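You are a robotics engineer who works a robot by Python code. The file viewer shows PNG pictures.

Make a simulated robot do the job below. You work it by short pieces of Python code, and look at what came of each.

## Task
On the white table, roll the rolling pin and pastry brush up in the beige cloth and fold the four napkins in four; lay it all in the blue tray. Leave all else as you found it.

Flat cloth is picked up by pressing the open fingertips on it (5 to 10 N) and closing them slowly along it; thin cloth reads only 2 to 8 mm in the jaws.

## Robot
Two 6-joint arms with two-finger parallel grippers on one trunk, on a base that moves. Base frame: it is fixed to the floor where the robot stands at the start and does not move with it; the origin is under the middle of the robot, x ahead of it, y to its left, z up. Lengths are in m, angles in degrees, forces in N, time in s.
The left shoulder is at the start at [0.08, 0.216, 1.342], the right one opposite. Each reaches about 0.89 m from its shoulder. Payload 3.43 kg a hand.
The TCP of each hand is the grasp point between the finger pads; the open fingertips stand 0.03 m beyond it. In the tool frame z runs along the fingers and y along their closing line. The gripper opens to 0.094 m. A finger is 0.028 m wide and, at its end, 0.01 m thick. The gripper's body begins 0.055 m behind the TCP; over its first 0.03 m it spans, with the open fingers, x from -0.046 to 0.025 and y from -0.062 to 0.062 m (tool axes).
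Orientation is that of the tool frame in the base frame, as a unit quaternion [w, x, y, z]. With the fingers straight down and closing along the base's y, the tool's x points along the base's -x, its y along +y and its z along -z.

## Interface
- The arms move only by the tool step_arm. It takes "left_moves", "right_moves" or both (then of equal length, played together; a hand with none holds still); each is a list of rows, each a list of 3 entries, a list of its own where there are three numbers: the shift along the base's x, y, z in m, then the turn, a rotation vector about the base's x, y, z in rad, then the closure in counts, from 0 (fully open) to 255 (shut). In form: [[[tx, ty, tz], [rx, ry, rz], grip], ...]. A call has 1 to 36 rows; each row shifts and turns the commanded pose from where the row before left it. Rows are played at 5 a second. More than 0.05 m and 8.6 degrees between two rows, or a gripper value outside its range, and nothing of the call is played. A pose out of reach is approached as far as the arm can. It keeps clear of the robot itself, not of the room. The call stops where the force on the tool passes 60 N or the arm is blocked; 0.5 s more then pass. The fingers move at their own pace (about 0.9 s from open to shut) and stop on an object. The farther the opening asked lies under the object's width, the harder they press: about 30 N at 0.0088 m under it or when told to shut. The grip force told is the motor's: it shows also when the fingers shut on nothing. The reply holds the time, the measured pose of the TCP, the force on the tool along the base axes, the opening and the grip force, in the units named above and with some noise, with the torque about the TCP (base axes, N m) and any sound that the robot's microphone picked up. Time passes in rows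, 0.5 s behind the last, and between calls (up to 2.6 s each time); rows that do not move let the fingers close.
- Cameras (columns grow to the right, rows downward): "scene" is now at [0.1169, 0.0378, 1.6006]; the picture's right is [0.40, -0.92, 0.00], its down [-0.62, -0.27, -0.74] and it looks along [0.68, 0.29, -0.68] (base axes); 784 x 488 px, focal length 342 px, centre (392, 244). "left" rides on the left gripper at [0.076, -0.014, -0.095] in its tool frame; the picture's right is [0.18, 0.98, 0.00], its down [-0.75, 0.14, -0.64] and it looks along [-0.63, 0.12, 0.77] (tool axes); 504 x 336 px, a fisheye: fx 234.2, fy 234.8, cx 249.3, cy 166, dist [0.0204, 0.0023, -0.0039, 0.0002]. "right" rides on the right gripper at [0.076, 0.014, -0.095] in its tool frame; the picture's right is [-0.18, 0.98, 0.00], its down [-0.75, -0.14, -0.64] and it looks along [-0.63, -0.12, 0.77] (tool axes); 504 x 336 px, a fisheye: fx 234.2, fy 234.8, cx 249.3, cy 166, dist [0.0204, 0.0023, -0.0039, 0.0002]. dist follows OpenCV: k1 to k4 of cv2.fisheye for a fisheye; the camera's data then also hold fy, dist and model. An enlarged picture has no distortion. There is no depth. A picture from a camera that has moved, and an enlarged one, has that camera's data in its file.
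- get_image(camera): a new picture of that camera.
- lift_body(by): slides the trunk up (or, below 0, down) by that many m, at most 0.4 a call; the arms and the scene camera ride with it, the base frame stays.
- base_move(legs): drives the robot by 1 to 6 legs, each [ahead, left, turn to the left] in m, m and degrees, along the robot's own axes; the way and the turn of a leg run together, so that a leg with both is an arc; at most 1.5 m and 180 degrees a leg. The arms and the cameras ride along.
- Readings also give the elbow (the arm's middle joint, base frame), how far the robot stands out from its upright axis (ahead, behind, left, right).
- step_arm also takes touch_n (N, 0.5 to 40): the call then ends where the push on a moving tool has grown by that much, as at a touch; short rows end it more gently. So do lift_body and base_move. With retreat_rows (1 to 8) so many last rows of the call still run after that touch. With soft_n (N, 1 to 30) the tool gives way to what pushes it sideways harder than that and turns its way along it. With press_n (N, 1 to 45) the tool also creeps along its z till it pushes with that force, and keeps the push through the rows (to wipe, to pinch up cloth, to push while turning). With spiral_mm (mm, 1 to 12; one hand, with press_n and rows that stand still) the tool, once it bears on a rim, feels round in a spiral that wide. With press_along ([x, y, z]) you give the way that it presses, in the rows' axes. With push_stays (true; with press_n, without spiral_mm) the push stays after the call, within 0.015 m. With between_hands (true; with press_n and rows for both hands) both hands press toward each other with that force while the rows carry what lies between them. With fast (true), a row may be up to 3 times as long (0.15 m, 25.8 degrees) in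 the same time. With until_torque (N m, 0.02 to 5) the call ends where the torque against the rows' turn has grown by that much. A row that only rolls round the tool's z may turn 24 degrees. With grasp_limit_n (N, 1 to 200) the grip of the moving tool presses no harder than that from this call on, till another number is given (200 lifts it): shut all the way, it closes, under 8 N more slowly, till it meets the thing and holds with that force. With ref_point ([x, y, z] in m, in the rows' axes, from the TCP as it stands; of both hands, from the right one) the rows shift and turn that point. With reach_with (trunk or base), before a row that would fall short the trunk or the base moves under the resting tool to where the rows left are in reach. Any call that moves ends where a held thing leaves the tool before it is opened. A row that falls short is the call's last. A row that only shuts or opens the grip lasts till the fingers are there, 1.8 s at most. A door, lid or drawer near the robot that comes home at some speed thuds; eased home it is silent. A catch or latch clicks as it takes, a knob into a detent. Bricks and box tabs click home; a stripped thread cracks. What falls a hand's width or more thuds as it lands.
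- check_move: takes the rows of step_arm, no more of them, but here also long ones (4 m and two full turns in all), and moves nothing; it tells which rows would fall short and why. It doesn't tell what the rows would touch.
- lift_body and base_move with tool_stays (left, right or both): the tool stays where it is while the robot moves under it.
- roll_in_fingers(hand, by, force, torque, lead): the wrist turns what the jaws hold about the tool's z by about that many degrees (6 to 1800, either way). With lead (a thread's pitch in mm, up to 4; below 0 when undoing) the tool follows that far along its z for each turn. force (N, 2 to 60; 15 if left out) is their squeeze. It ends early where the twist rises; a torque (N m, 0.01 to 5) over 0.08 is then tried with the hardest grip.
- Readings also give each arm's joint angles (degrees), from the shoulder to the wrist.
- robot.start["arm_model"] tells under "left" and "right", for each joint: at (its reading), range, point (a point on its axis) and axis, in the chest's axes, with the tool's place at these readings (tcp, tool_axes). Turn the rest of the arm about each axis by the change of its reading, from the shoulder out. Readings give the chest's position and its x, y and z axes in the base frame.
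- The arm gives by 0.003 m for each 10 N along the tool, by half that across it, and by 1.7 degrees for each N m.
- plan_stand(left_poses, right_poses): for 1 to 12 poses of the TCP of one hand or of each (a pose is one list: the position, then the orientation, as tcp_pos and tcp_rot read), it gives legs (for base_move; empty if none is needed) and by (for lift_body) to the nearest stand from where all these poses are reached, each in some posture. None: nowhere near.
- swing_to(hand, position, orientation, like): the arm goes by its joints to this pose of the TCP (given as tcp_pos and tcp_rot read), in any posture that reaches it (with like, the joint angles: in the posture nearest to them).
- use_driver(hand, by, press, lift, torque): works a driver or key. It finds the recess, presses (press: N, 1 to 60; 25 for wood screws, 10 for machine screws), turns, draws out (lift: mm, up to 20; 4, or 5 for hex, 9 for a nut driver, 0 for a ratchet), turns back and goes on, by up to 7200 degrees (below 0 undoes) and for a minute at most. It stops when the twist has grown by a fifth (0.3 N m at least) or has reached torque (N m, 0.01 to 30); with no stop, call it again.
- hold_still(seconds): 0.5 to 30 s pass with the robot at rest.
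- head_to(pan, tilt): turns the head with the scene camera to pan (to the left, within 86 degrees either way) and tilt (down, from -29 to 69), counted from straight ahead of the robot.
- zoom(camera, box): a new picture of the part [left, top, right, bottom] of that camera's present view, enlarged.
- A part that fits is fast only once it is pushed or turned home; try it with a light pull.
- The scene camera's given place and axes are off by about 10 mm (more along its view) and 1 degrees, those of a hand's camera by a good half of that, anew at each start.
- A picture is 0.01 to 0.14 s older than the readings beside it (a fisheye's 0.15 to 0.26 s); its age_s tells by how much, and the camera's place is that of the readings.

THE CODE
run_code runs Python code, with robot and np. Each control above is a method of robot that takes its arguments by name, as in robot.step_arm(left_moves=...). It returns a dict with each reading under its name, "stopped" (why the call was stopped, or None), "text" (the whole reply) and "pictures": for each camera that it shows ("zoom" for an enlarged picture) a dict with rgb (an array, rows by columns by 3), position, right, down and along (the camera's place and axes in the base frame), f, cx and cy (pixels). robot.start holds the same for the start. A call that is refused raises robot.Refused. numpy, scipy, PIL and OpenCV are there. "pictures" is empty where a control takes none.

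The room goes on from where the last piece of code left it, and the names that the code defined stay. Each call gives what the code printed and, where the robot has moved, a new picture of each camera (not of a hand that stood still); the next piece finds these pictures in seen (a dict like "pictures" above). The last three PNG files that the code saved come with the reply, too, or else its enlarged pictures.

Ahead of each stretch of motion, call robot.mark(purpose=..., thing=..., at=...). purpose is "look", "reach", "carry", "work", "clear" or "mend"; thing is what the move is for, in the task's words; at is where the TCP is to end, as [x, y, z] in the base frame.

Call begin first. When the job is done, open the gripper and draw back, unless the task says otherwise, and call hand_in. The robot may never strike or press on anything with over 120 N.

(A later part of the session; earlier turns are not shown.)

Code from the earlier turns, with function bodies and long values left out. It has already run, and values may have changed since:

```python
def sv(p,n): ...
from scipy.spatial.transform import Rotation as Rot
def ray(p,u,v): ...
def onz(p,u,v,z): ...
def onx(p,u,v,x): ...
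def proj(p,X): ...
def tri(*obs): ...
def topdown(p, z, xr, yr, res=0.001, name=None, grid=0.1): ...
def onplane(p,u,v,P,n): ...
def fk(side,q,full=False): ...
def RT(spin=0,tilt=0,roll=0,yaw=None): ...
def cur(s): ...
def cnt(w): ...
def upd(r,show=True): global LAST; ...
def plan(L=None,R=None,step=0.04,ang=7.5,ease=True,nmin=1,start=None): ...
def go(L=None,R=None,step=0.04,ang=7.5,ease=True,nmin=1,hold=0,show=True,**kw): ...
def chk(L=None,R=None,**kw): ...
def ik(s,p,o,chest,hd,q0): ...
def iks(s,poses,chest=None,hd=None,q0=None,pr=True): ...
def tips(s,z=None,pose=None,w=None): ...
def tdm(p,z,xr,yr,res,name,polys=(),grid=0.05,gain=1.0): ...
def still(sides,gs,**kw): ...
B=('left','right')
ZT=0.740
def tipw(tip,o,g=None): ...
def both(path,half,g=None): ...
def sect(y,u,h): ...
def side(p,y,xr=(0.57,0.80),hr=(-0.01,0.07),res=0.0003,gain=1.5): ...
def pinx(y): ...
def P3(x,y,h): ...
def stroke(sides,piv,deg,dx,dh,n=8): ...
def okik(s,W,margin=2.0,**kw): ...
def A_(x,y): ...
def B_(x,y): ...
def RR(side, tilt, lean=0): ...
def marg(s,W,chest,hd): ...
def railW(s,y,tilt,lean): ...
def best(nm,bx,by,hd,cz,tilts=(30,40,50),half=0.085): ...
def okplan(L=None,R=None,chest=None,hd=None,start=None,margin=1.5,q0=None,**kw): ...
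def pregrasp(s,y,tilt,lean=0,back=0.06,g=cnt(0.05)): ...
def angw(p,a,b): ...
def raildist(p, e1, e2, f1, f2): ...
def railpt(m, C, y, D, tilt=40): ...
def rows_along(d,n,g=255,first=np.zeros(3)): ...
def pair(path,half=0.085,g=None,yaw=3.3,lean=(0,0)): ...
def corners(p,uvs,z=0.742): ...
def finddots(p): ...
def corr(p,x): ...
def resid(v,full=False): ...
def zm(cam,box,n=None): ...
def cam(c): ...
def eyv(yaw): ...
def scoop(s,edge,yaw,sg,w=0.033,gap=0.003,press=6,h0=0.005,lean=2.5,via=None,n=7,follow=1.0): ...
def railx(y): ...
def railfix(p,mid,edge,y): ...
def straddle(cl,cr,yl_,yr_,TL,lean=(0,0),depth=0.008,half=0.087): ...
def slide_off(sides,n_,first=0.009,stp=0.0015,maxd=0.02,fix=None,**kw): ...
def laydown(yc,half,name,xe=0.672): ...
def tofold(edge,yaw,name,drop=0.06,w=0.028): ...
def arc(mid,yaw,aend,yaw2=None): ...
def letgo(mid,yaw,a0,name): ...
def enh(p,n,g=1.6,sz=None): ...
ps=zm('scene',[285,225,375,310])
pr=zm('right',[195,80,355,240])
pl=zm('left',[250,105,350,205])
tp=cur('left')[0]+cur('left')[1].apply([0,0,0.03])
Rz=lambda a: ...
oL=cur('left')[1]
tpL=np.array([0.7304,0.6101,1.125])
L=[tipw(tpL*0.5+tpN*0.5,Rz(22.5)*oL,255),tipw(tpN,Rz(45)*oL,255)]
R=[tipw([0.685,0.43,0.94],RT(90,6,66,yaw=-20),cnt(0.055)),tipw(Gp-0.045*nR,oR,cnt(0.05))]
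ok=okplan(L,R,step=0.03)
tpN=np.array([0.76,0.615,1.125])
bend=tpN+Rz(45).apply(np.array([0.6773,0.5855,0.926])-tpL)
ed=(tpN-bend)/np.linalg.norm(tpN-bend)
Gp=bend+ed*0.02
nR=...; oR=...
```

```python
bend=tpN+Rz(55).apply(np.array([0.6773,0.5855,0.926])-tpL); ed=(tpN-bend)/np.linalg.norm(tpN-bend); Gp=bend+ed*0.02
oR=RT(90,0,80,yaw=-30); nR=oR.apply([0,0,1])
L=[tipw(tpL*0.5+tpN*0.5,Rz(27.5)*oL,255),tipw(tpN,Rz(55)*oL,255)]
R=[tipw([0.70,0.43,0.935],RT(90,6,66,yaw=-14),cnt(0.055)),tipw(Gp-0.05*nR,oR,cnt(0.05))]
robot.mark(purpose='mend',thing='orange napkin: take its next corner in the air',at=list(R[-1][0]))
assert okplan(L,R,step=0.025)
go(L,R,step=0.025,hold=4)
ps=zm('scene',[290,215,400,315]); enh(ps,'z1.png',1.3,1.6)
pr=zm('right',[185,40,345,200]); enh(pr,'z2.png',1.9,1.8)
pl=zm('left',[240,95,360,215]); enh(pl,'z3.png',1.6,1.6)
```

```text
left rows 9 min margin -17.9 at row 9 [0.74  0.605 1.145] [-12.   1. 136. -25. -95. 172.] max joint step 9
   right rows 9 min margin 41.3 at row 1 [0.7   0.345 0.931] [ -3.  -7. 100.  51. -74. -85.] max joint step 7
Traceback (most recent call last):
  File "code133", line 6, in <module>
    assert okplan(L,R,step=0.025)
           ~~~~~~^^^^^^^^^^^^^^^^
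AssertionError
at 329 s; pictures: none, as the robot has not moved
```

```python
tpN=np.array([0.752,0.625,1.125]); an=47
bend=tpN+Rz(an).apply(np.array([0.6773,0.5855,0.926])-tpL); ed=(tpN-bend)/np.linalg.norm(tpN-bend); Gp=bend+ed*0.02
oR=RT(90,0,80,yaw=-31); nR=oR.apply([0,0,1])
L=[tipw(tpL*0.5+tpN*0.5,Rz(an/2)*oL,255),tipw(tpN,Rz(an)*oL,255)]
R=[tipw([0.70,0.43,0.935],RT(90,6,66,yaw=-14),cnt(0.055)),tipw(Gp-0.05*nR,oR,cnt(0.05))]
robot.mark(purpose='mend',thing='orange napkin: take its next corner in the air',at=list(R[-1][0]))
assert okplan(L,R,step=0.025)
go(L,R,step=0.025,hold=4)
ps=zm('scene',[290,215,400,315]); enh(ps,'z1.png',1.3,1.6)
pr=zm('right',[185,40,345,200]); enh(pr,'z2.png',1.9,1.8)
pl=zm('left',[240,95,360,215]); enh(pl,'z3.png',1.6,1.6)
```

```text
left rows 9 min margin 4.0 at row 9 [0.731 0.617 1.145] [ -7.  -3. 139. -18. -91. 168.] max joint step 8
   right rows 9 min margin 41.7 at row 1 [0.701 0.347 0.932] [ -3.  -7. 100.  51. -73. -85.] max joint step 8
t 332.0 stopped: None base [0.2533, 0.3674, 2.9] chest z 1.4401
  left [0.7312, 0.6175, 1.1454] z-axis [ 0.7   0.25 -0.66] F [-0.2, 0.0, -1.5] w 0.0014 gF 21.3 q [-7.1, -2.7, 0.0, 139.3, -17.6, -90.7, 167.7]
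  right [0.6948, 0.507, 0.9589] z-axis [ 0.51  0.84 -0.18] F [-1.5, -2.4, 0.4] w 0.0493 gF 0.1 q [-33.1, -6.5, 0.0, 88.6, 82.8, -22.8, -86.8]
   ["left joints allow a turn about the tool's z of: [340.0, 0.0]", "right joints allow a turn about the tool's z of: [260.0, -80.0]"]
at 333 s; pictures: scene, right, left, z1.png, z2.png, z3.png
```

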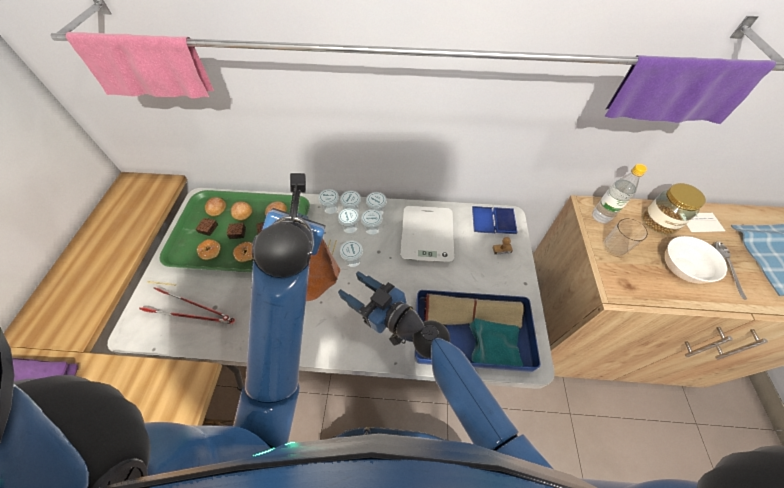

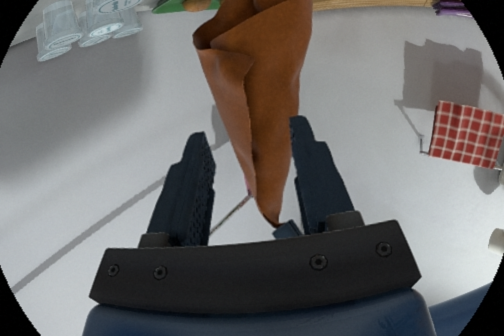

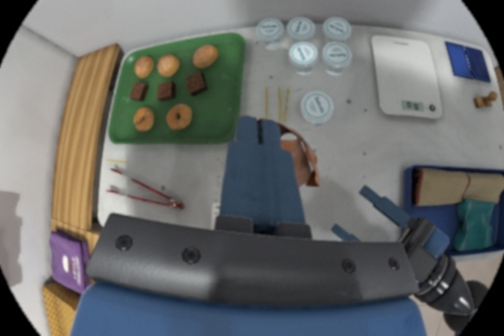

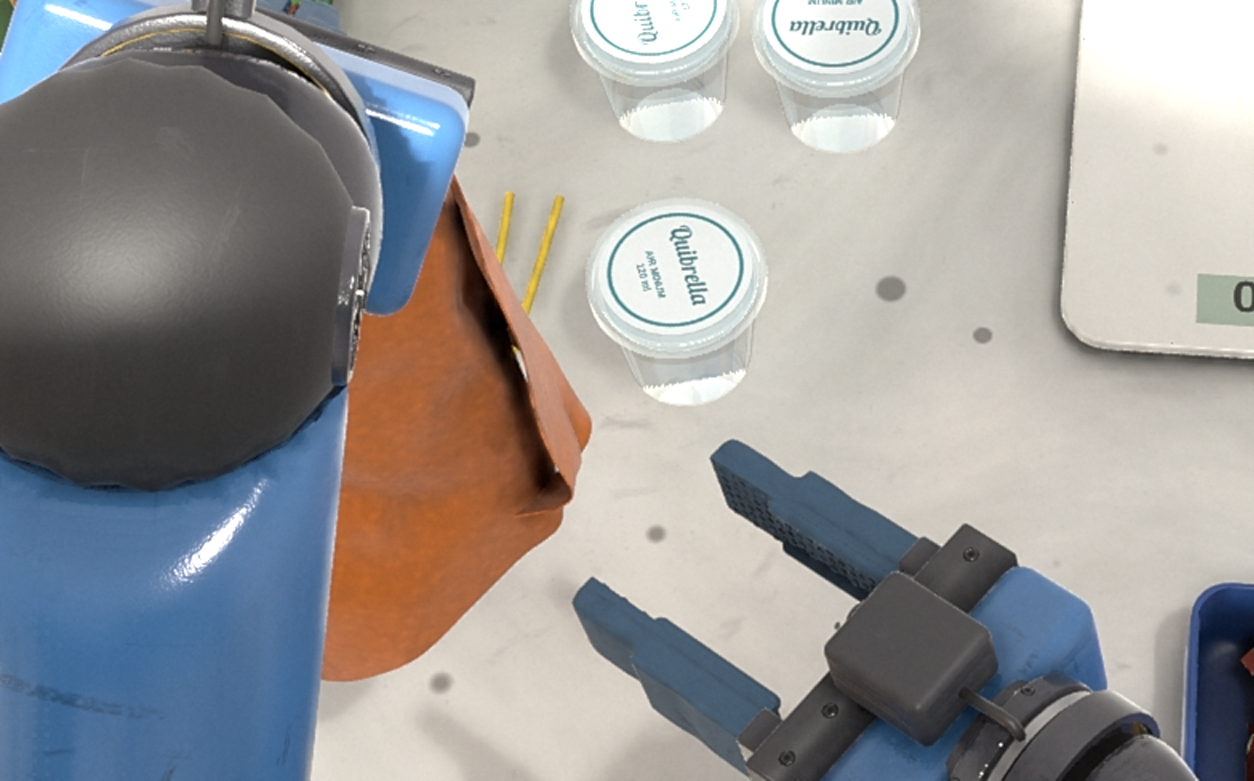

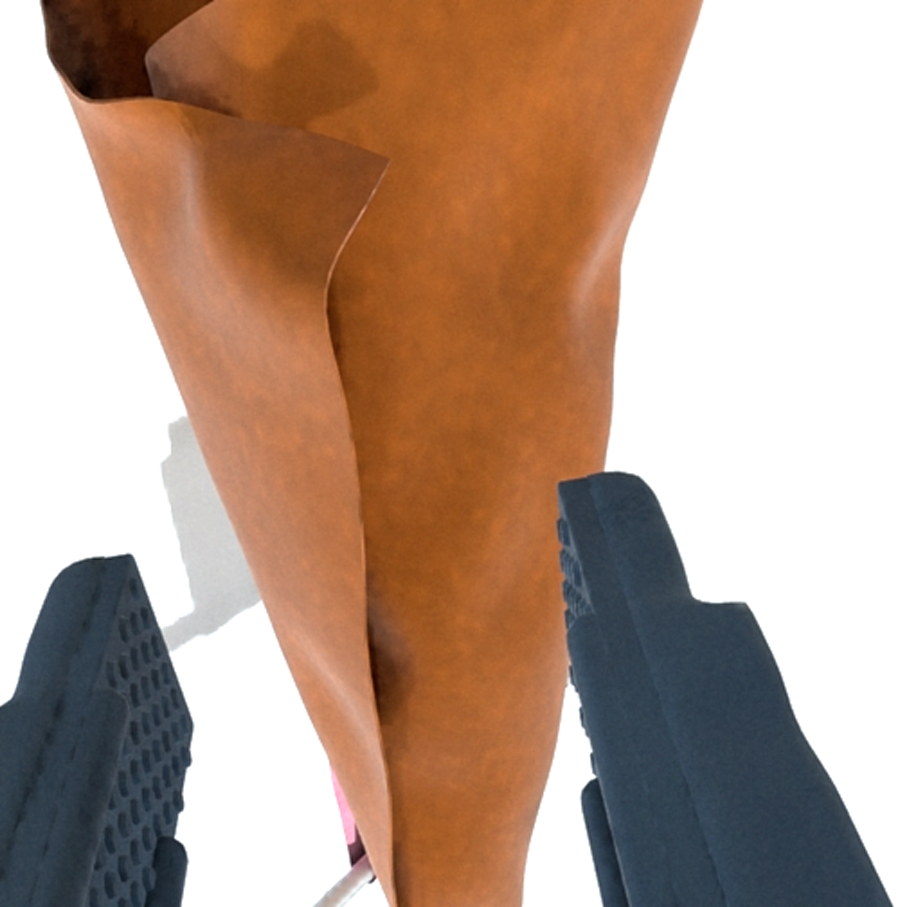

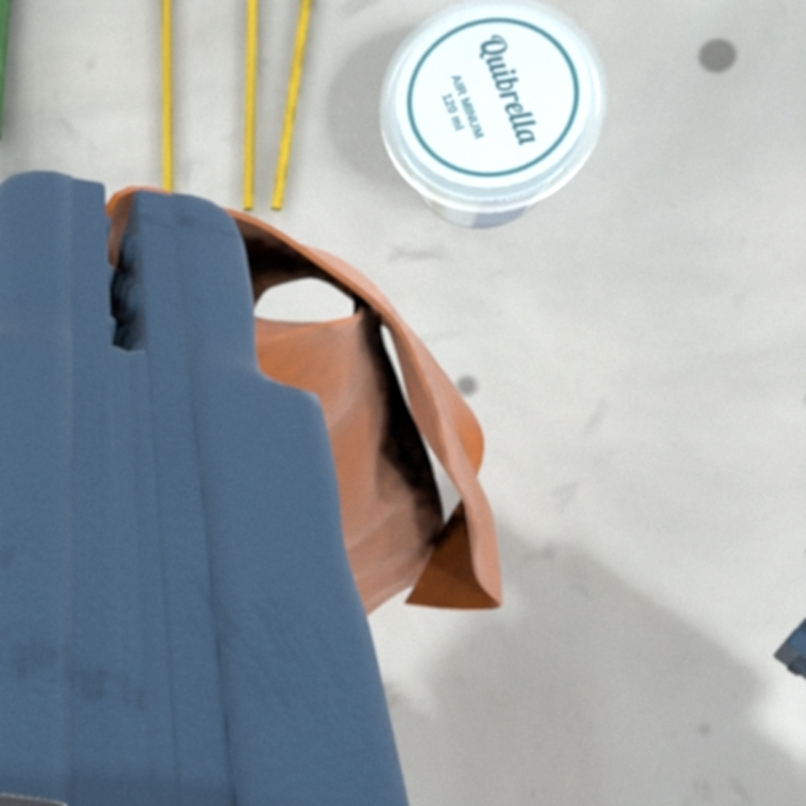

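```python
res={}
for nm,o in [('tip',[(ps,515/1.6,515/1.6),(pl,406/1.6,602/1.6),(pr,389/1.8,158/1.8)]),('bend',[(ps,572/1.6,497/1.6),(pl,500/1.6,605/1.6),(pr,327/1.8,290/1.8)])]:
    X,e=tri(*o); res[nm]=X; print(nm,X.round(4),e.round(4), cur('right')[1].inv().apply(X-cur('right')[0]).round(4))
# edge higher up: intersect right-camera rays with the sheet of scene rays along the edge
def curve_tri(pa,pts_a,pb,pts_b):
    out=[]
    B_=np.array(pts_b,float); t=np.linspace(0,len(B_)-1,200); Bi=np.stack([np.interp(t,np.arange(len(B_)),B_[:,k]) for k in (0,1)],1)
    for a in pts_a:
        best=min((tri((pa,*a),(pb,*b)) for b in Bi),key=lambda r:r[1].sum()); out.append(best)
    return out
for X,e in curve_tri(pr,np.array([(340,370),(355,450),(362,520),(368,650)])/1.8,ps,np.array([(572,497),(558,470),(540,425),(525,375),(510,325),(485,260),(455,180)])/1.6):
    print(X.round(4),e.round(4),cur('right')[1].inv().apply(X-cur('right')[0]).round(4))
print(Gp)
```

```text
tip [0.7341 0.5913 0.9073] [0.0026 0.0017 0.0011] [0.0346 0.0101 0.1001]
bend [0.7354 0.5708 0.9221] [0.0026 0.0016 0.0012] [ 0.023  -0.0018  0.0809]
[0.7327 0.5676 0.9323] [0.0004 0.0004] [ 0.0137 -0.0011  0.075 ]
[0.733  0.5689 0.9448] [0. 0.] [ 0.0011 -0.0008  0.074 ]
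[0.7365 0.5722 0.9578] [0. 0.] [-0.0124 -0.0022  0.0764]
[0.7438 0.5769 0.985 ] [0. 0.] [-0.0405 -0.0062  0.0793]
[0.7355 0.5748 0.9452]
at 333 s; pictures: none, as the robot has not moved
```

```python
pR,oR=cur('right'); tgt=pR+oR.apply([0.005,-0.003,0.061])
go(R=[(pR+oR.apply([0.005,-0.002,0.035]),oR,cnt(0.04)),(tgt,oR,cnt(0.036))],step=0.015,hold=1,show=False)
still(['right'],[cnt(0.02),cnt(0.008),255,255])
pr=zm('right',[185,30,345,190]); enh(pr,'z2.png',1.9,1.6)
pl=zm('left',[240,95,360,215]); enh(pl,'z3.png',1.6,1.6)
```

```text
t 337.3 stopped: None base [0.2533, 0.3674, 2.9] chest z 1.4401
  left [0.7311, 0.6174, 1.1453] z-axis [ 0.7   0.25 -0.66] F [-0.4, -0.1, -1.5] w 0.0014 gF 20.6 q [-7.1, -2.7, 0.0, 139.3, -17.6, -90.7, 167.7]
  right [0.7276, 0.5561, 0.9436] z-axis [ 0.51  0.84 -0.17] F [-1.9, -3.0, -0.1] w 0.0018 gF 17.5 q [-36.3, 3.3, 0.0, 75.0, 93.2, -19.5, -97.2]
   ["right joints allow a turn about the tool's z of: [270.0, -70.0]"]
at 338 s; pictures: scene, right, z2.png, z3.png
```

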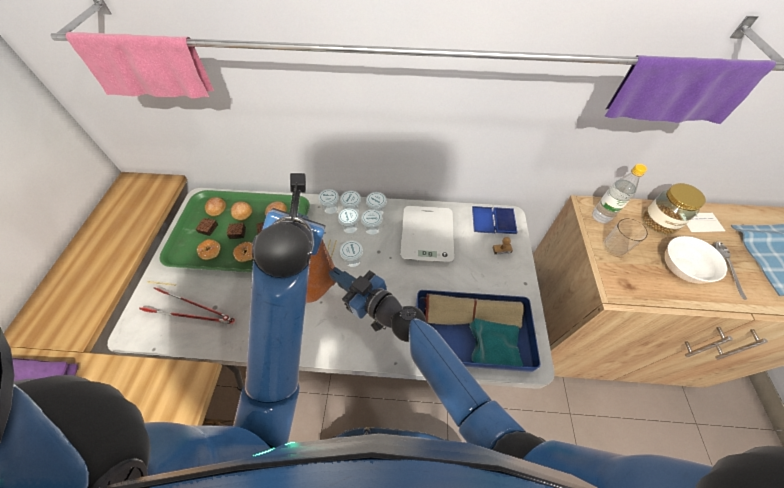

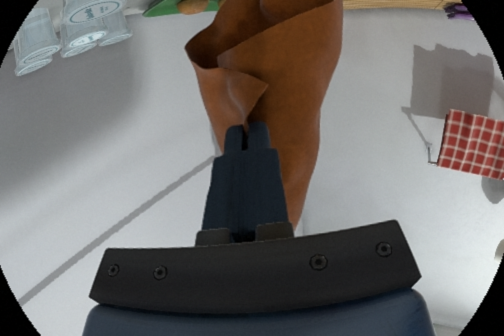

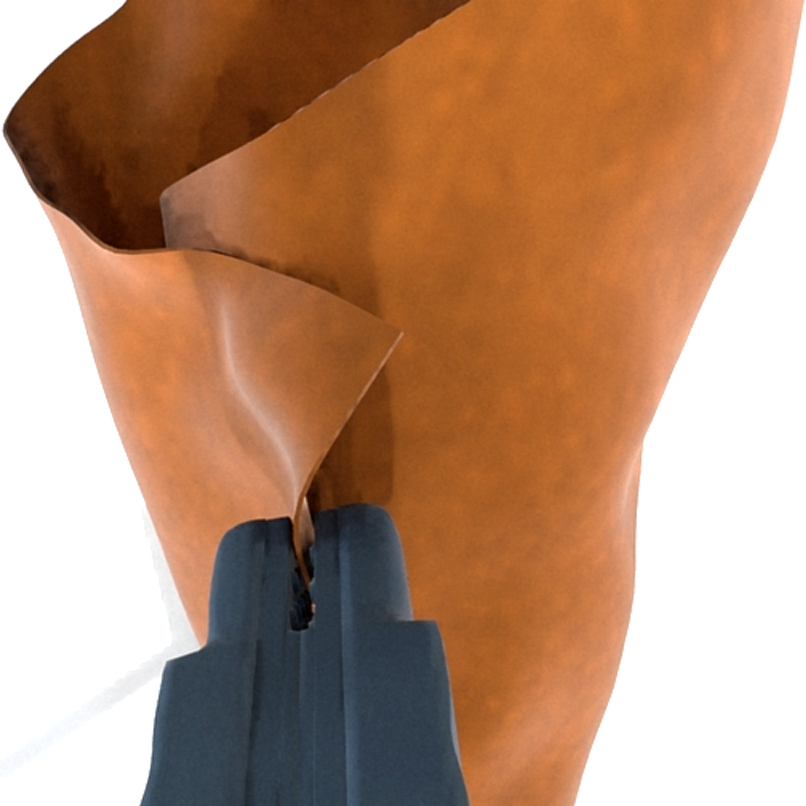

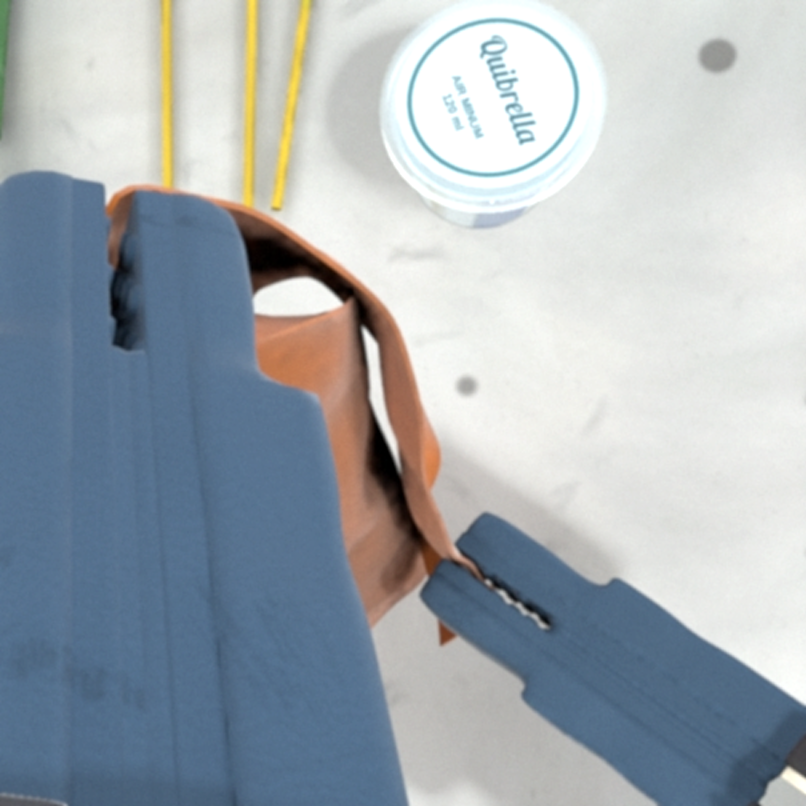

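```python
L=[tipw([0.735,0.635,1.115],RT(135,38,-8),255),tipw([0.705,0.64,1.085],RT(110,36,-18),255),tipw([0.665,0.631,1.025],RT(90,33,-25),255)]
R=[tipw([0.73,0.535,0.96],RT(90,8,68,yaw=-18),255),tipw([0.71,0.475,1.0],RT(90,20,42,yaw=-5),255),tipw([0.676,0.437,1.025],RT(90,33,10),255)]
out,tr=plan(L,R,step=0.025)
tl=tr['left'][0]+tr['left'][1].apply([0,0,0.03]); trr=tr['right'][0]+tr['right'][1].apply([0,0,0.03]); print(np.linalg.norm(tl-trr,axis=1).round(3))
robot.mark(purpose='mend',thing='orange napkin: spread it between both hands',at=list(L[-1][0]))
assert okplan(L,R,step=0.025)
go(L,R,step=0.025,hold=3)
ps=zm('scene',[280,230,440,350]); enh(ps,'z1.png',1.3,1.4)
```

```text
[0.192 0.192 0.191 0.189 0.186 0.185 0.184 0.183 0.185 0.186 0.188 0.19  0.193 0.194 0.194]
   left rows 14 min margin 6.8 at row 3 [0.725 0.63  1.143] [  4.  -1. 140.   1. -96. 147.] max joint step 8
   right rows 14 min margin 22.4 at row 14 [0.66  0.432 1.05 ] [-46.  -1. 124. -17. -93. -46.] max joint step 13
t 341.6 stopped: None base [0.2533, 0.3674, 2.9] chest z 1.4401
  left [0.6479, 0.6402, 1.0474] z-axis [ 0.56 -0.33 -0.76] F [0.1, -0.2, 0.0] w 0.0014 gF 20.8 q [27.3, -14.0, 0.0, 133.4, 34.8, -95.4, 81.5]
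  right [0.6604, 0.4316, 1.0506] z-axis [ 0.53  0.17 -0.83] F [0.4, -0.9, -0.2] w 0.0018 gF 17.9 q [-46.4, -0.8, 0.0, 124.1, -17.0, -93.0, -46.3]
   ["left joints allow a turn about the tool's z of: [250.0, -90.0]", "right joints allow a turn about the tool's z of: [210.0, -120.0]"]
at 342 s; pictures: scene, right, left, z1.png
```

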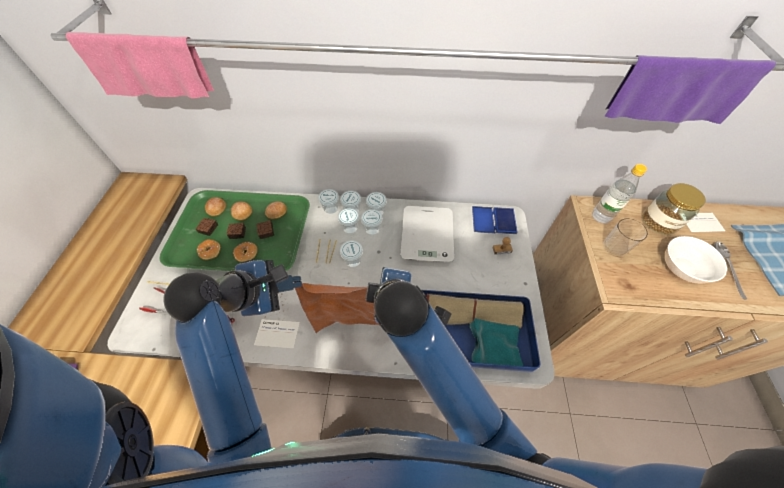

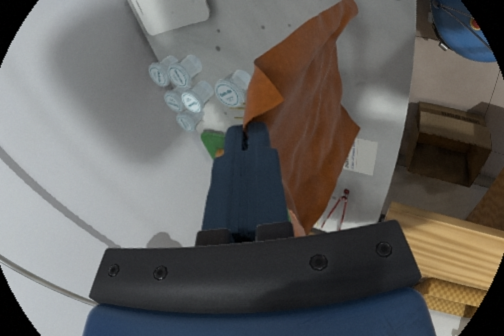

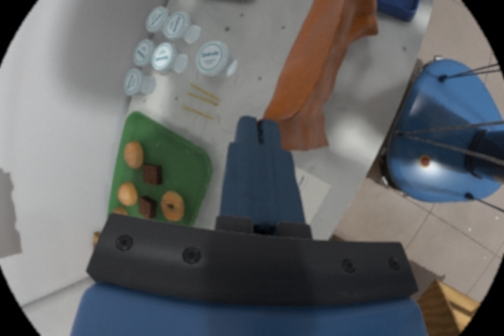

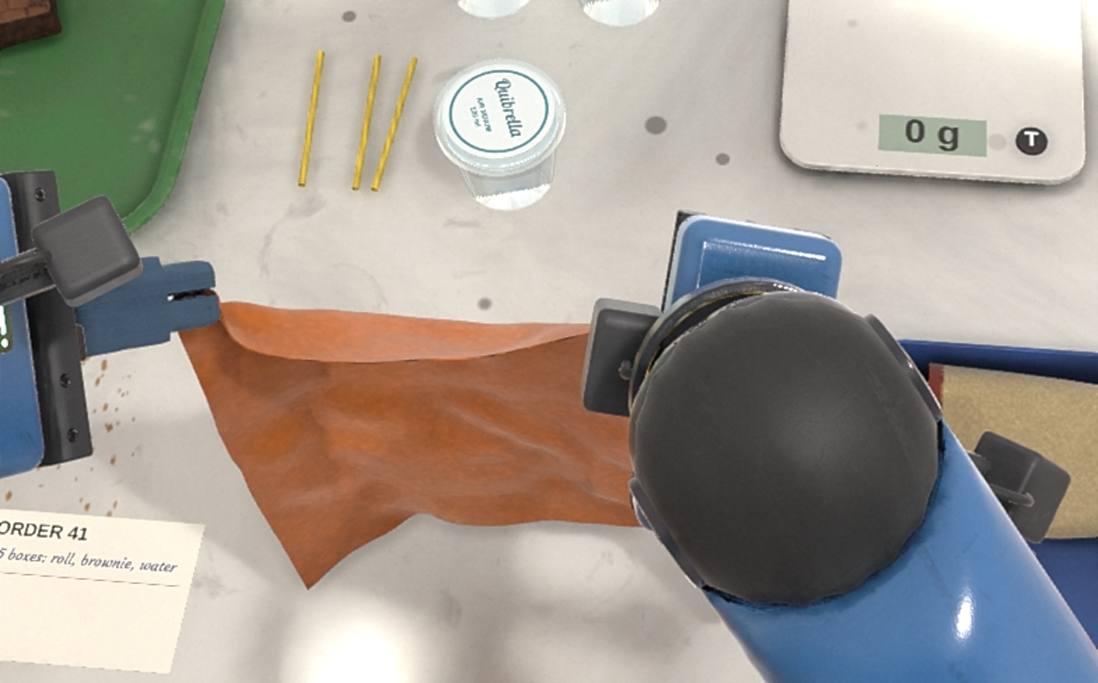

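```python
pl=zm('left',[250,0,410,160]); enh(pl,'z2.png',1.7,1.5)
pr=zm('right',[230,0,410,180]); enh(pr,'z3.png',1.7,1.5)
sl=cam('left'); sr=cam('right')
print(tri((ps,308/1.4,588/1.4),(sl,328,146),(sr,360,127)))
print(tri((sl,377,30),(sr,357,10)))
```

```text
(array([0.6413, 0.6265, 0.7727]), array([0.0024, 0.002 , 0.0005]))
(array([0.6531, 0.4184, 0.7831]), array([0.0007, 0.0007]))
at 343 s; pictures: z2.png, z3.png
```

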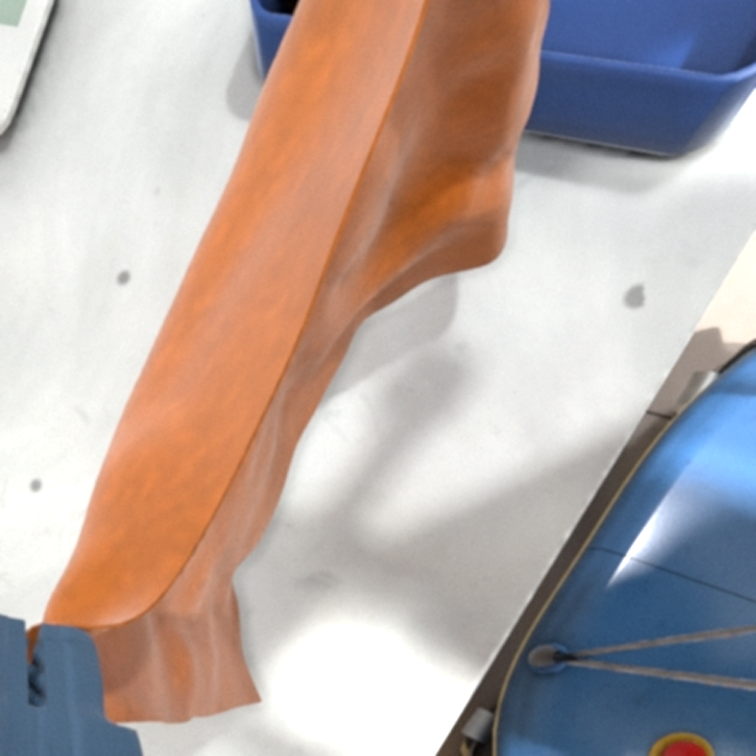

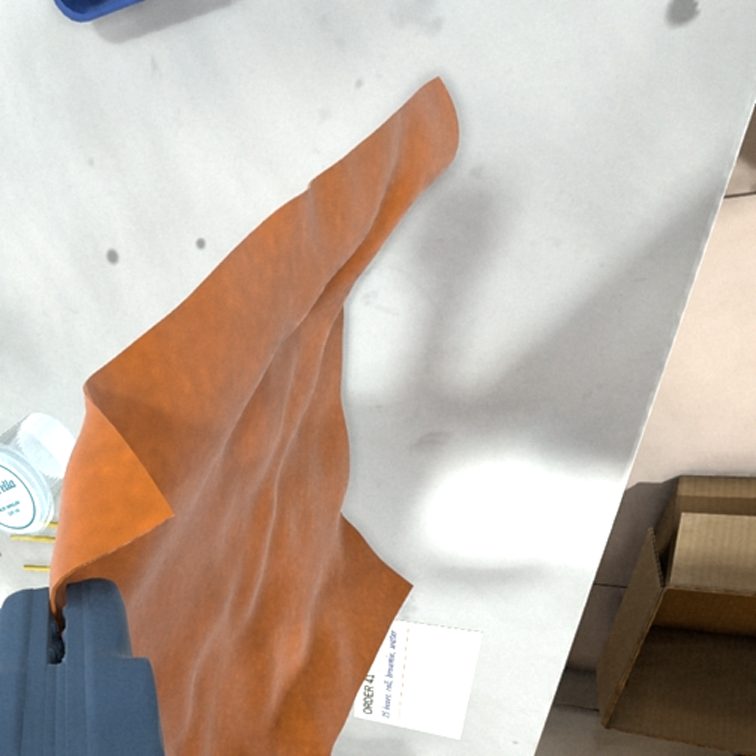

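```python
def two(path,yl=0.634,yr=0.437,g=255):
    L=[];R=[]
    for x,h,t in path:
        dy=(x-0.67)*0.0
        L.append(tipw(P3(x-0.0055,yl+dy,h),RT(90,t,-38),g)); R.append(tipw(P3(x+0.0055,yr+dy,h),RT(90,t,10),g))
    return L,R
L,R=two([(0.672,0.255,33),(0.70,0.222,32),(0.745,0.175,30),(0.79,0.125,28)])
robot.mark(purpose='mend',thing='orange napkin: lay its lower half on the table',at=list(L[-1][0]))
assert okplan(L,R,step=0.02)
go(L,R,step=0.02,hold=1)
ps=zm('scene',[290,250,420,350]); enh(ps,'z1.png',1.3,1.4)
tdm(ps,ZT+0.001,(0.58,0.86),(0.36,0.70),0.0004,'td.png',gain=1.3)
```

```text
left rows 12 min margin 16.6 at row 1 [0.648 0.644 1.037] [ 30. -14. 130.  39. -95.  80.] max joint step 7
   right rows 12 min margin 23.8 at row 1 [0.66  0.432 1.041] [-46.  -2. 123. -17. -91. -46.] max joint step 5
t 345.9 stopped: None base [0.2533, 0.3674, 2.9] chest z 1.4401
  left [0.77, 0.6505, 0.886] z-axis [ 0.5  -0.52 -0.7 ] F [-1.0, -0.7, -1.8] w 0.0014 gF 20.9 q [23.5, 5.3, 0.0, 81.6, 45.1, -75.3, 69.0]
  right [0.7816, 0.4317, 0.8905] z-axis [ 0.47  0.18 -0.87] F [-1.0, -1.4, 1.1] w 0.0018 gF 17.1 q [-32.2, 10.1, 0.0, 82.8, -7.8, -64.1, -53.8]
   ["left joints allow a turn about the tool's z of: [240.0, -100.0]", "right joints allow a turn about the tool's z of: [220.0, -110.0]"]
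at 346 s; pictures: scene, right, left, z1.png, td.png
```

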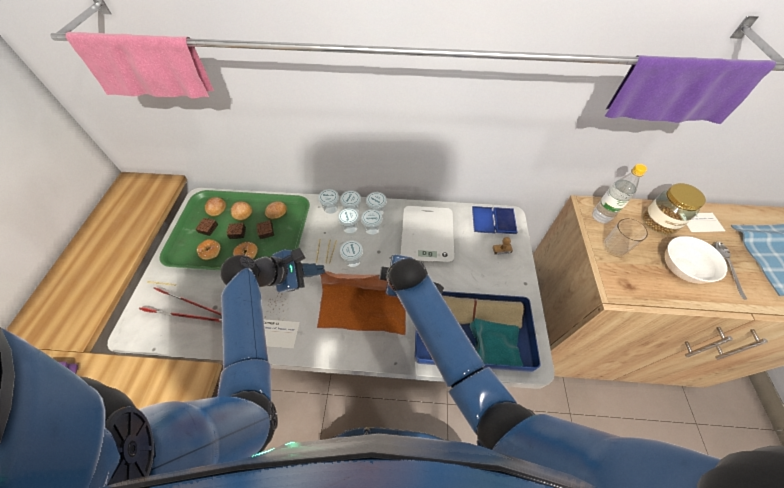

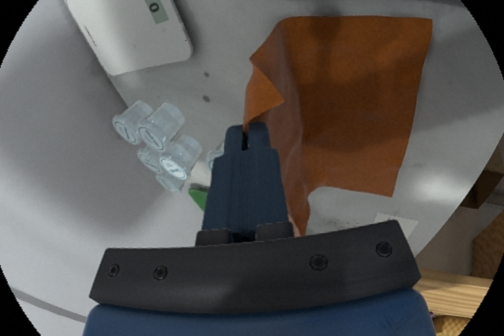

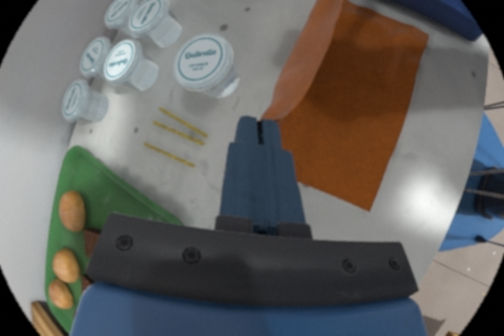

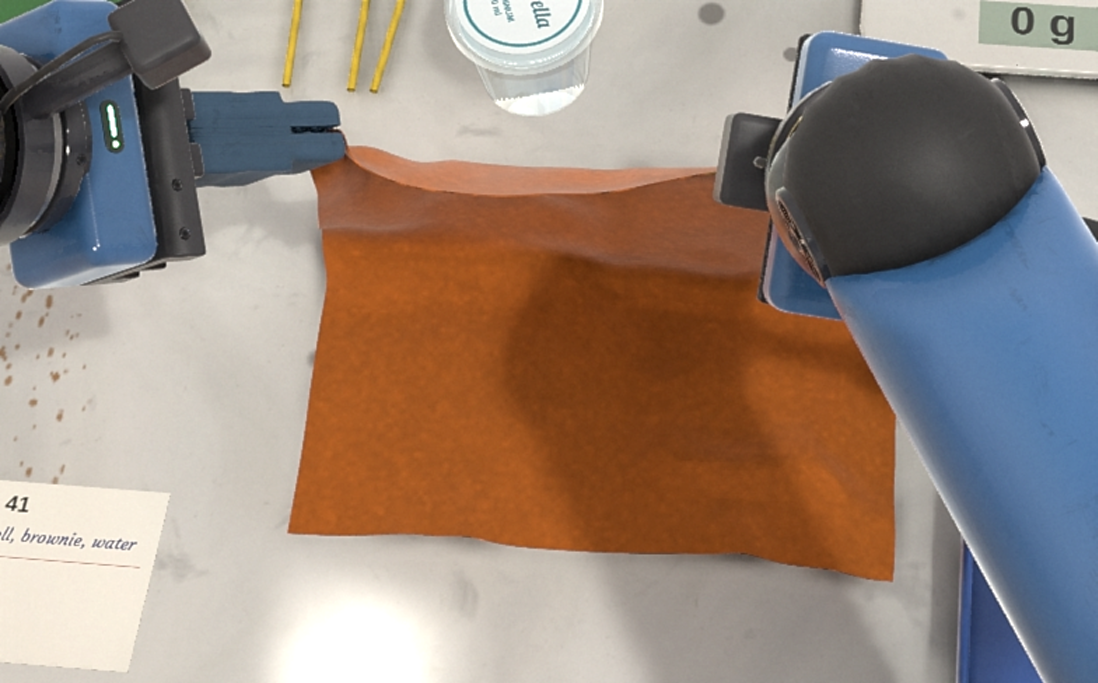

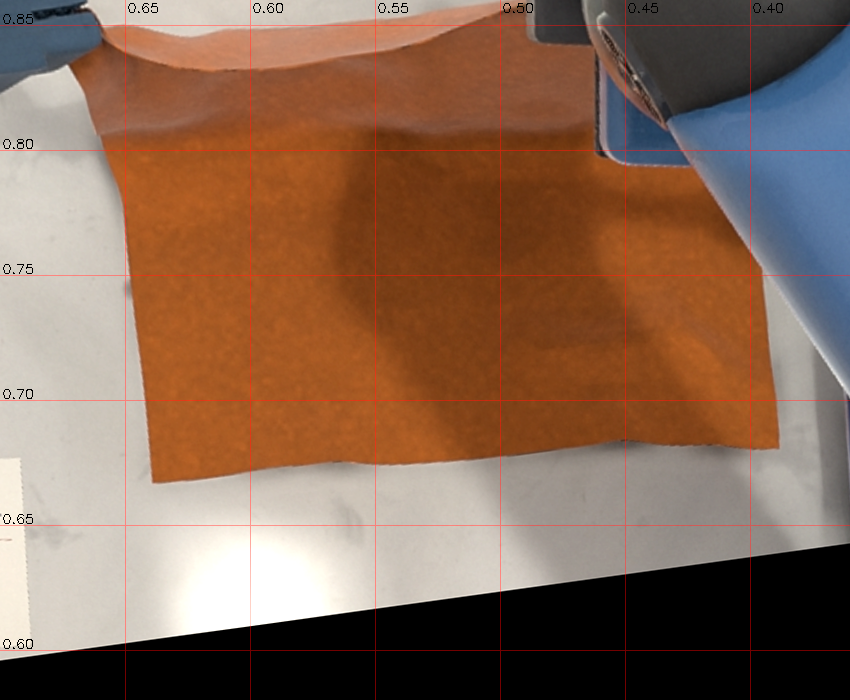

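```python
def clear_h(w):
    p,o=w[0],w[1]; C=np.array([[x,y,z] for x in (-0.046,0.025) for y in (-0.062,0.062) for z in (-0.055,-0.085)]+[[0.10,0.0,-0.095]])
    return round((p+o.apply(C))[:,2].min()-ZT,3)
Lend=np.array([0.684,0.6245]); Rend=np.array([0.695,0.4295]); exv=np.array([np.cos(np.radians(5)),np.sin(np.radians(5))])
def two2(path,g=255):
    L=[];R=[]
    for a,h,t,ln in path:
        L.append(tipw(np.r_[Lend+a*exv,ZT+h],RT(90,t,ln,yaw=4),g)); R.append(tipw(np.r_[Rend+a*exv,ZT+h],RT(90,t,10,yaw=4),g))
    return L,R
L,R=two2([(0.085,0.108,29,-34),(0.045,0.086,30,-30),(0.008,0.05,30,-26),(-0.004,0.03,30,-24)])
print([clear_h(w) for w in L],[clear_h(w) for w in R],[clear_h(w[0]) for w in two2([(0,0.012,30,-24)])])
robot.mark(purpose='work',thing='orange napkin: fold it in half',at=list(L[-1][0]))
assert okplan(L,R,step=0.02)
go(L,R,step=0.02,hold=1)
ps=zm('scene',[290,270,420,350]); enh(ps,'z1.png',1.3,1.4)
pl=zm('left',[200,0,400,200]); enh(pl,'z2.png',1.7,1.5)
pr=zm('right',[150,0,390,240]); enh(pr,'z3.png',1.7,1.5)
```

```text
[np.float64(0.119), np.float64(0.1), np.float64(0.068), np.float64(0.05)] [np.float64(0.147), np.float64(0.124), np.float64(0.088), np.float64(0.068)] [np.float64(0.032), np.float64(0.05)]
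   left rows 9 min margin 41.5 at row 1 [0.764 0.648 0.879] [ 23.   4.  82.  44. -74.  69.] max joint step 3
   right rows 9 min margin 52.3 at row 1 [0.776 0.432 0.884] [-33.   9.  83.  -8. -63. -53.] max joint step 2
t 348.3 stopped: None base [0.2533, 0.3674, 2.9] chest z 1.4401
  left [0.6639, 0.6332, 0.7935] z-axis [ 0.52 -0.32 -0.79] F [1.2, 0.6, -0.7] w 0.0014 gF 21.0 q [22.7, -11.4, 0.0, 85.7, 37.2, -57.7, 59.4]
  right [0.6764, 0.4238, 0.7958] z-axis [ 0.48  0.19 -0.86] F [0.5, -1.6, 0.5] w 0.0018 gF 17.8 q [-41.7, -1.6, 0.0, 79.0, -15.7, -49.5, -39.7]
   ["left joints allow a turn about the tool's z of: [230.0, -110.0]", "right joints allow a turn about the tool's z of: [210.0, -130.0]"]
at 348 s; pictures: scene, right, left, z1.png, z2.png, z3.png
```

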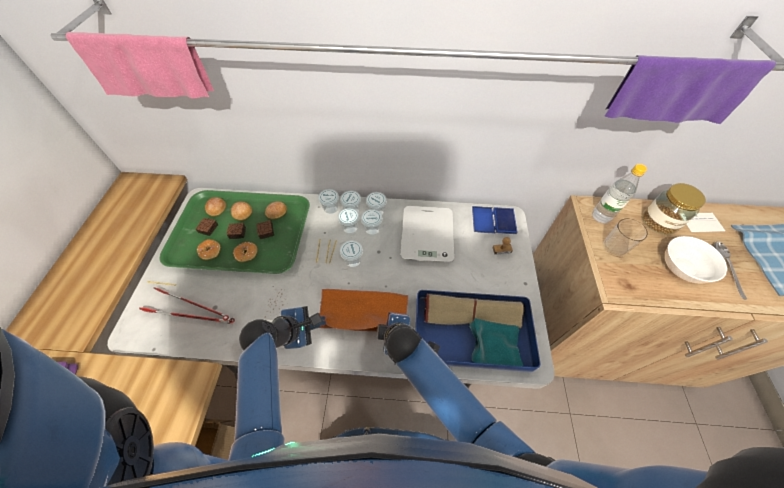

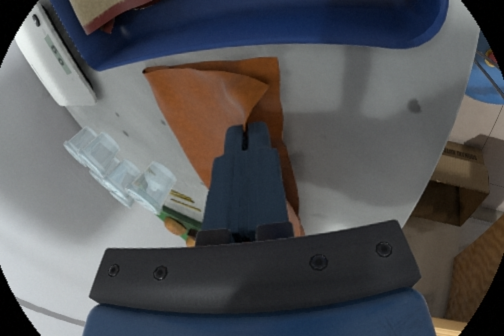

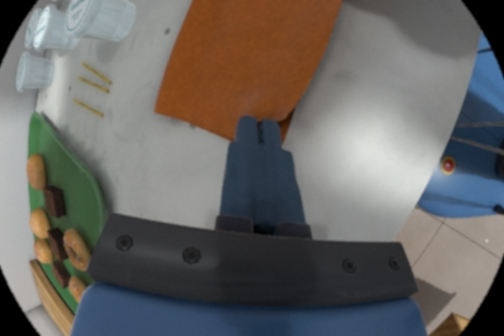

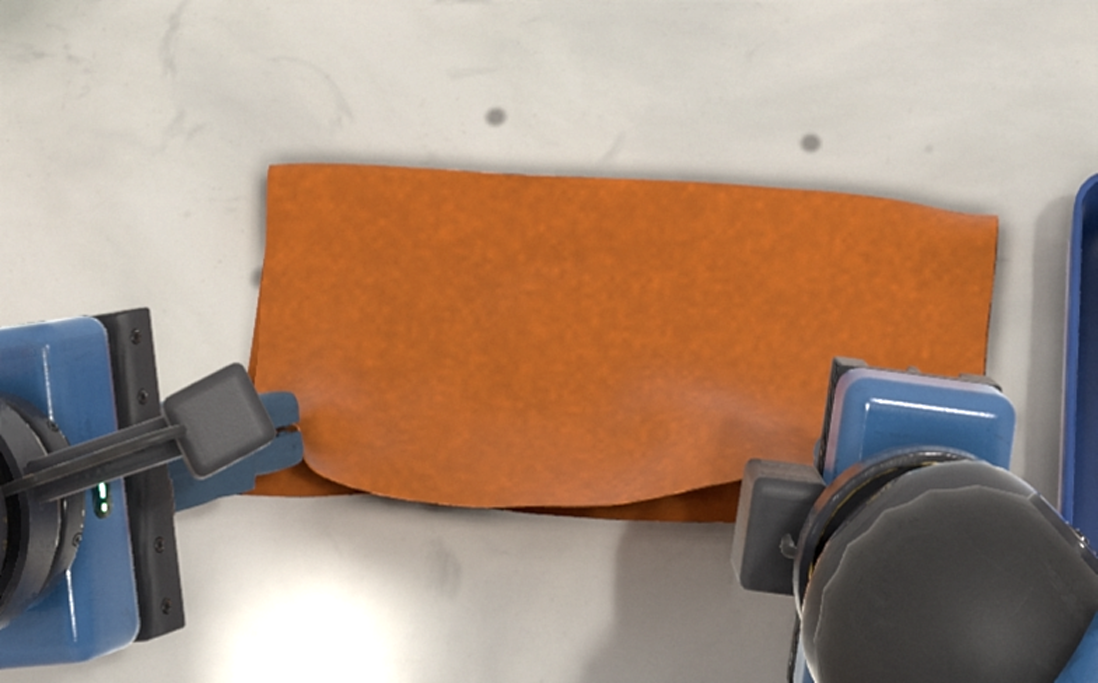

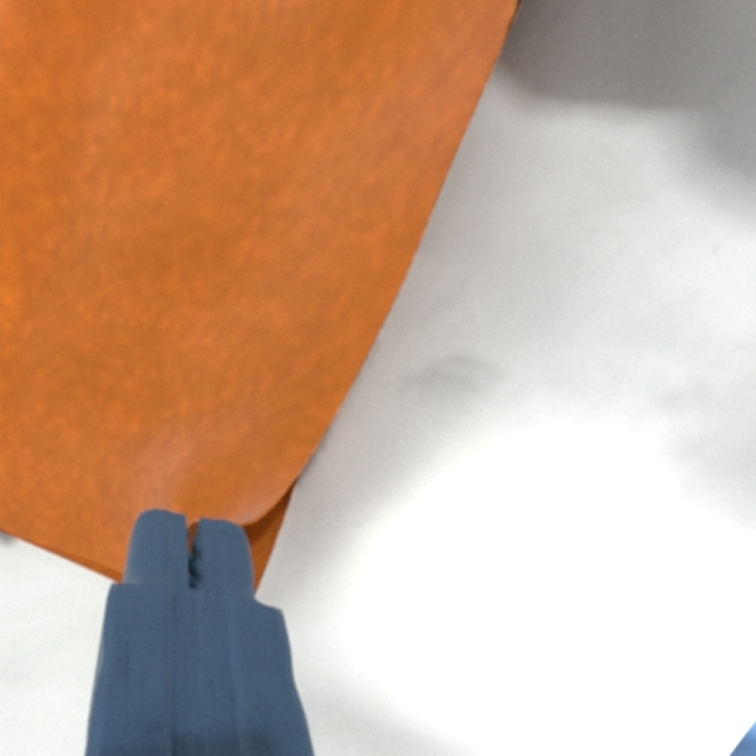

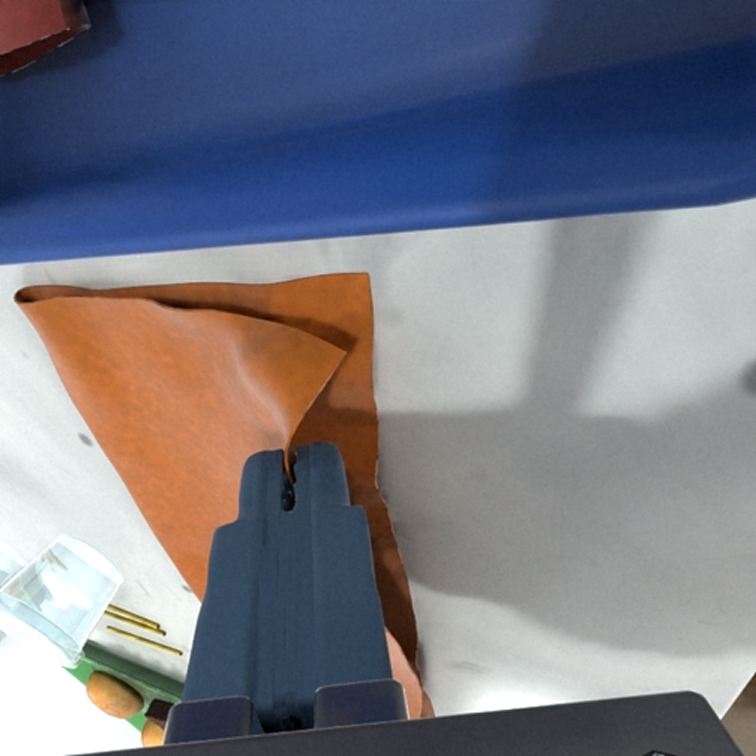

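```python
L,R=two2([(-0.001,0.018,31,-24)])
go(L,R,step=0.008,show=False)
robot.mark(purpose='clear',thing='orange napkin',at=[0.63,0.65,0.83])
g=cnt(0.018); still(B,[g])
L,R=two2([(-0.026,0.024,32,-22),(-0.04,0.06,26,-15)],g=cnt(0.02))
go(L,R,step=0.015,show=False)
g=cnt(0.029)
L=[tipw(P3(0.665,0.67,0.085),RT(45,14,-6),g),tipw(P3(0.715,0.69,0.09),RT(10,4,-4),g)]
R=[tipw(P3(0.66,0.35,0.115),RT(50,22),g),tipw(P3(0.69,0.235,0.16),RT(0,12),g)]
robot.mark(purpose='reach',thing='orange napkin: its left end',at=[0.73,0.635,0.771])
assert okplan(L,R)
go(L,R)
ps=zm('scene',[300,270,430,350]); enh(ps,'z1.png',1.3,1.4)
tdm(ps,ZT+0.002,(0.62,0.85),(0.36,0.70),0.0004,'td.png',gain=1.3)
```

```text
t 349.7 stopped: None base [0.2533, 0.3674, 2.9] chest z 1.4401
  left [0.6672, 0.6338, 0.7813] z-axis [ 0.54 -0.31 -0.78] F [0.3, 0.1, -0.5] w 0.0185 gF 0.1 q [22.6, -10.6, 0.0, 82.2, 39.2, -54.3, 56.8]
  right [0.6792, 0.4241, 0.7831] z-axis [ 0.5   0.19 -0.85] F [-0.7, -0.6, 1.0] w 0.0178 gF 0.1 q [-41.8, -0.9, 0.0, 75.3, -17.7, -45.8, -37.7]
   ["left joints allow a turn about the tool's z of: [230.0, -110.0]", "right joints allow a turn about the tool's z of: [210.0, -130.0]"]
   left rows 15 min margin 24.8 at row 15 [0.713 0.692 0.86 ] [ 15.   6.  87.   5. -90.  -4.] max joint step 6
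   right rows 15 min margin 20.4 at row 15 [0.684 0.235 0.929] [-12.  -7. 113.  -2. -95.  11.] max joint step 5
t 354.7 stopped: None base [0.2533, 0.3674, 2.9] chest z 1.4401
  left [0.713, 0.6919, 0.8589] z-axis [ 0.07 -0.07 -0.99] F [-1.4, -0.9, -0.9] w 0.0283 gF 0.0 q [15.0, 6.2, 0.0, 86.7, 5.2, -90.3, -4.8]
  right [0.6849, 0.2342, 0.9292] z-axis [ 0.21  0.01 -0.98] F [-0.8, -0.1, 0.6] w 0.0287 gF 0.0 q [-11.5, -6.9, 0.0, 113.2, -2.3, -94.7, 11.0]
   ["left joints allow a turn about the tool's z of: [160.0, -170.0]", "right joints allow a turn about the tool's z of: [160.0, -180.0]"]
at 355 s; pictures: scene, right, left, z1.png, td.png
```

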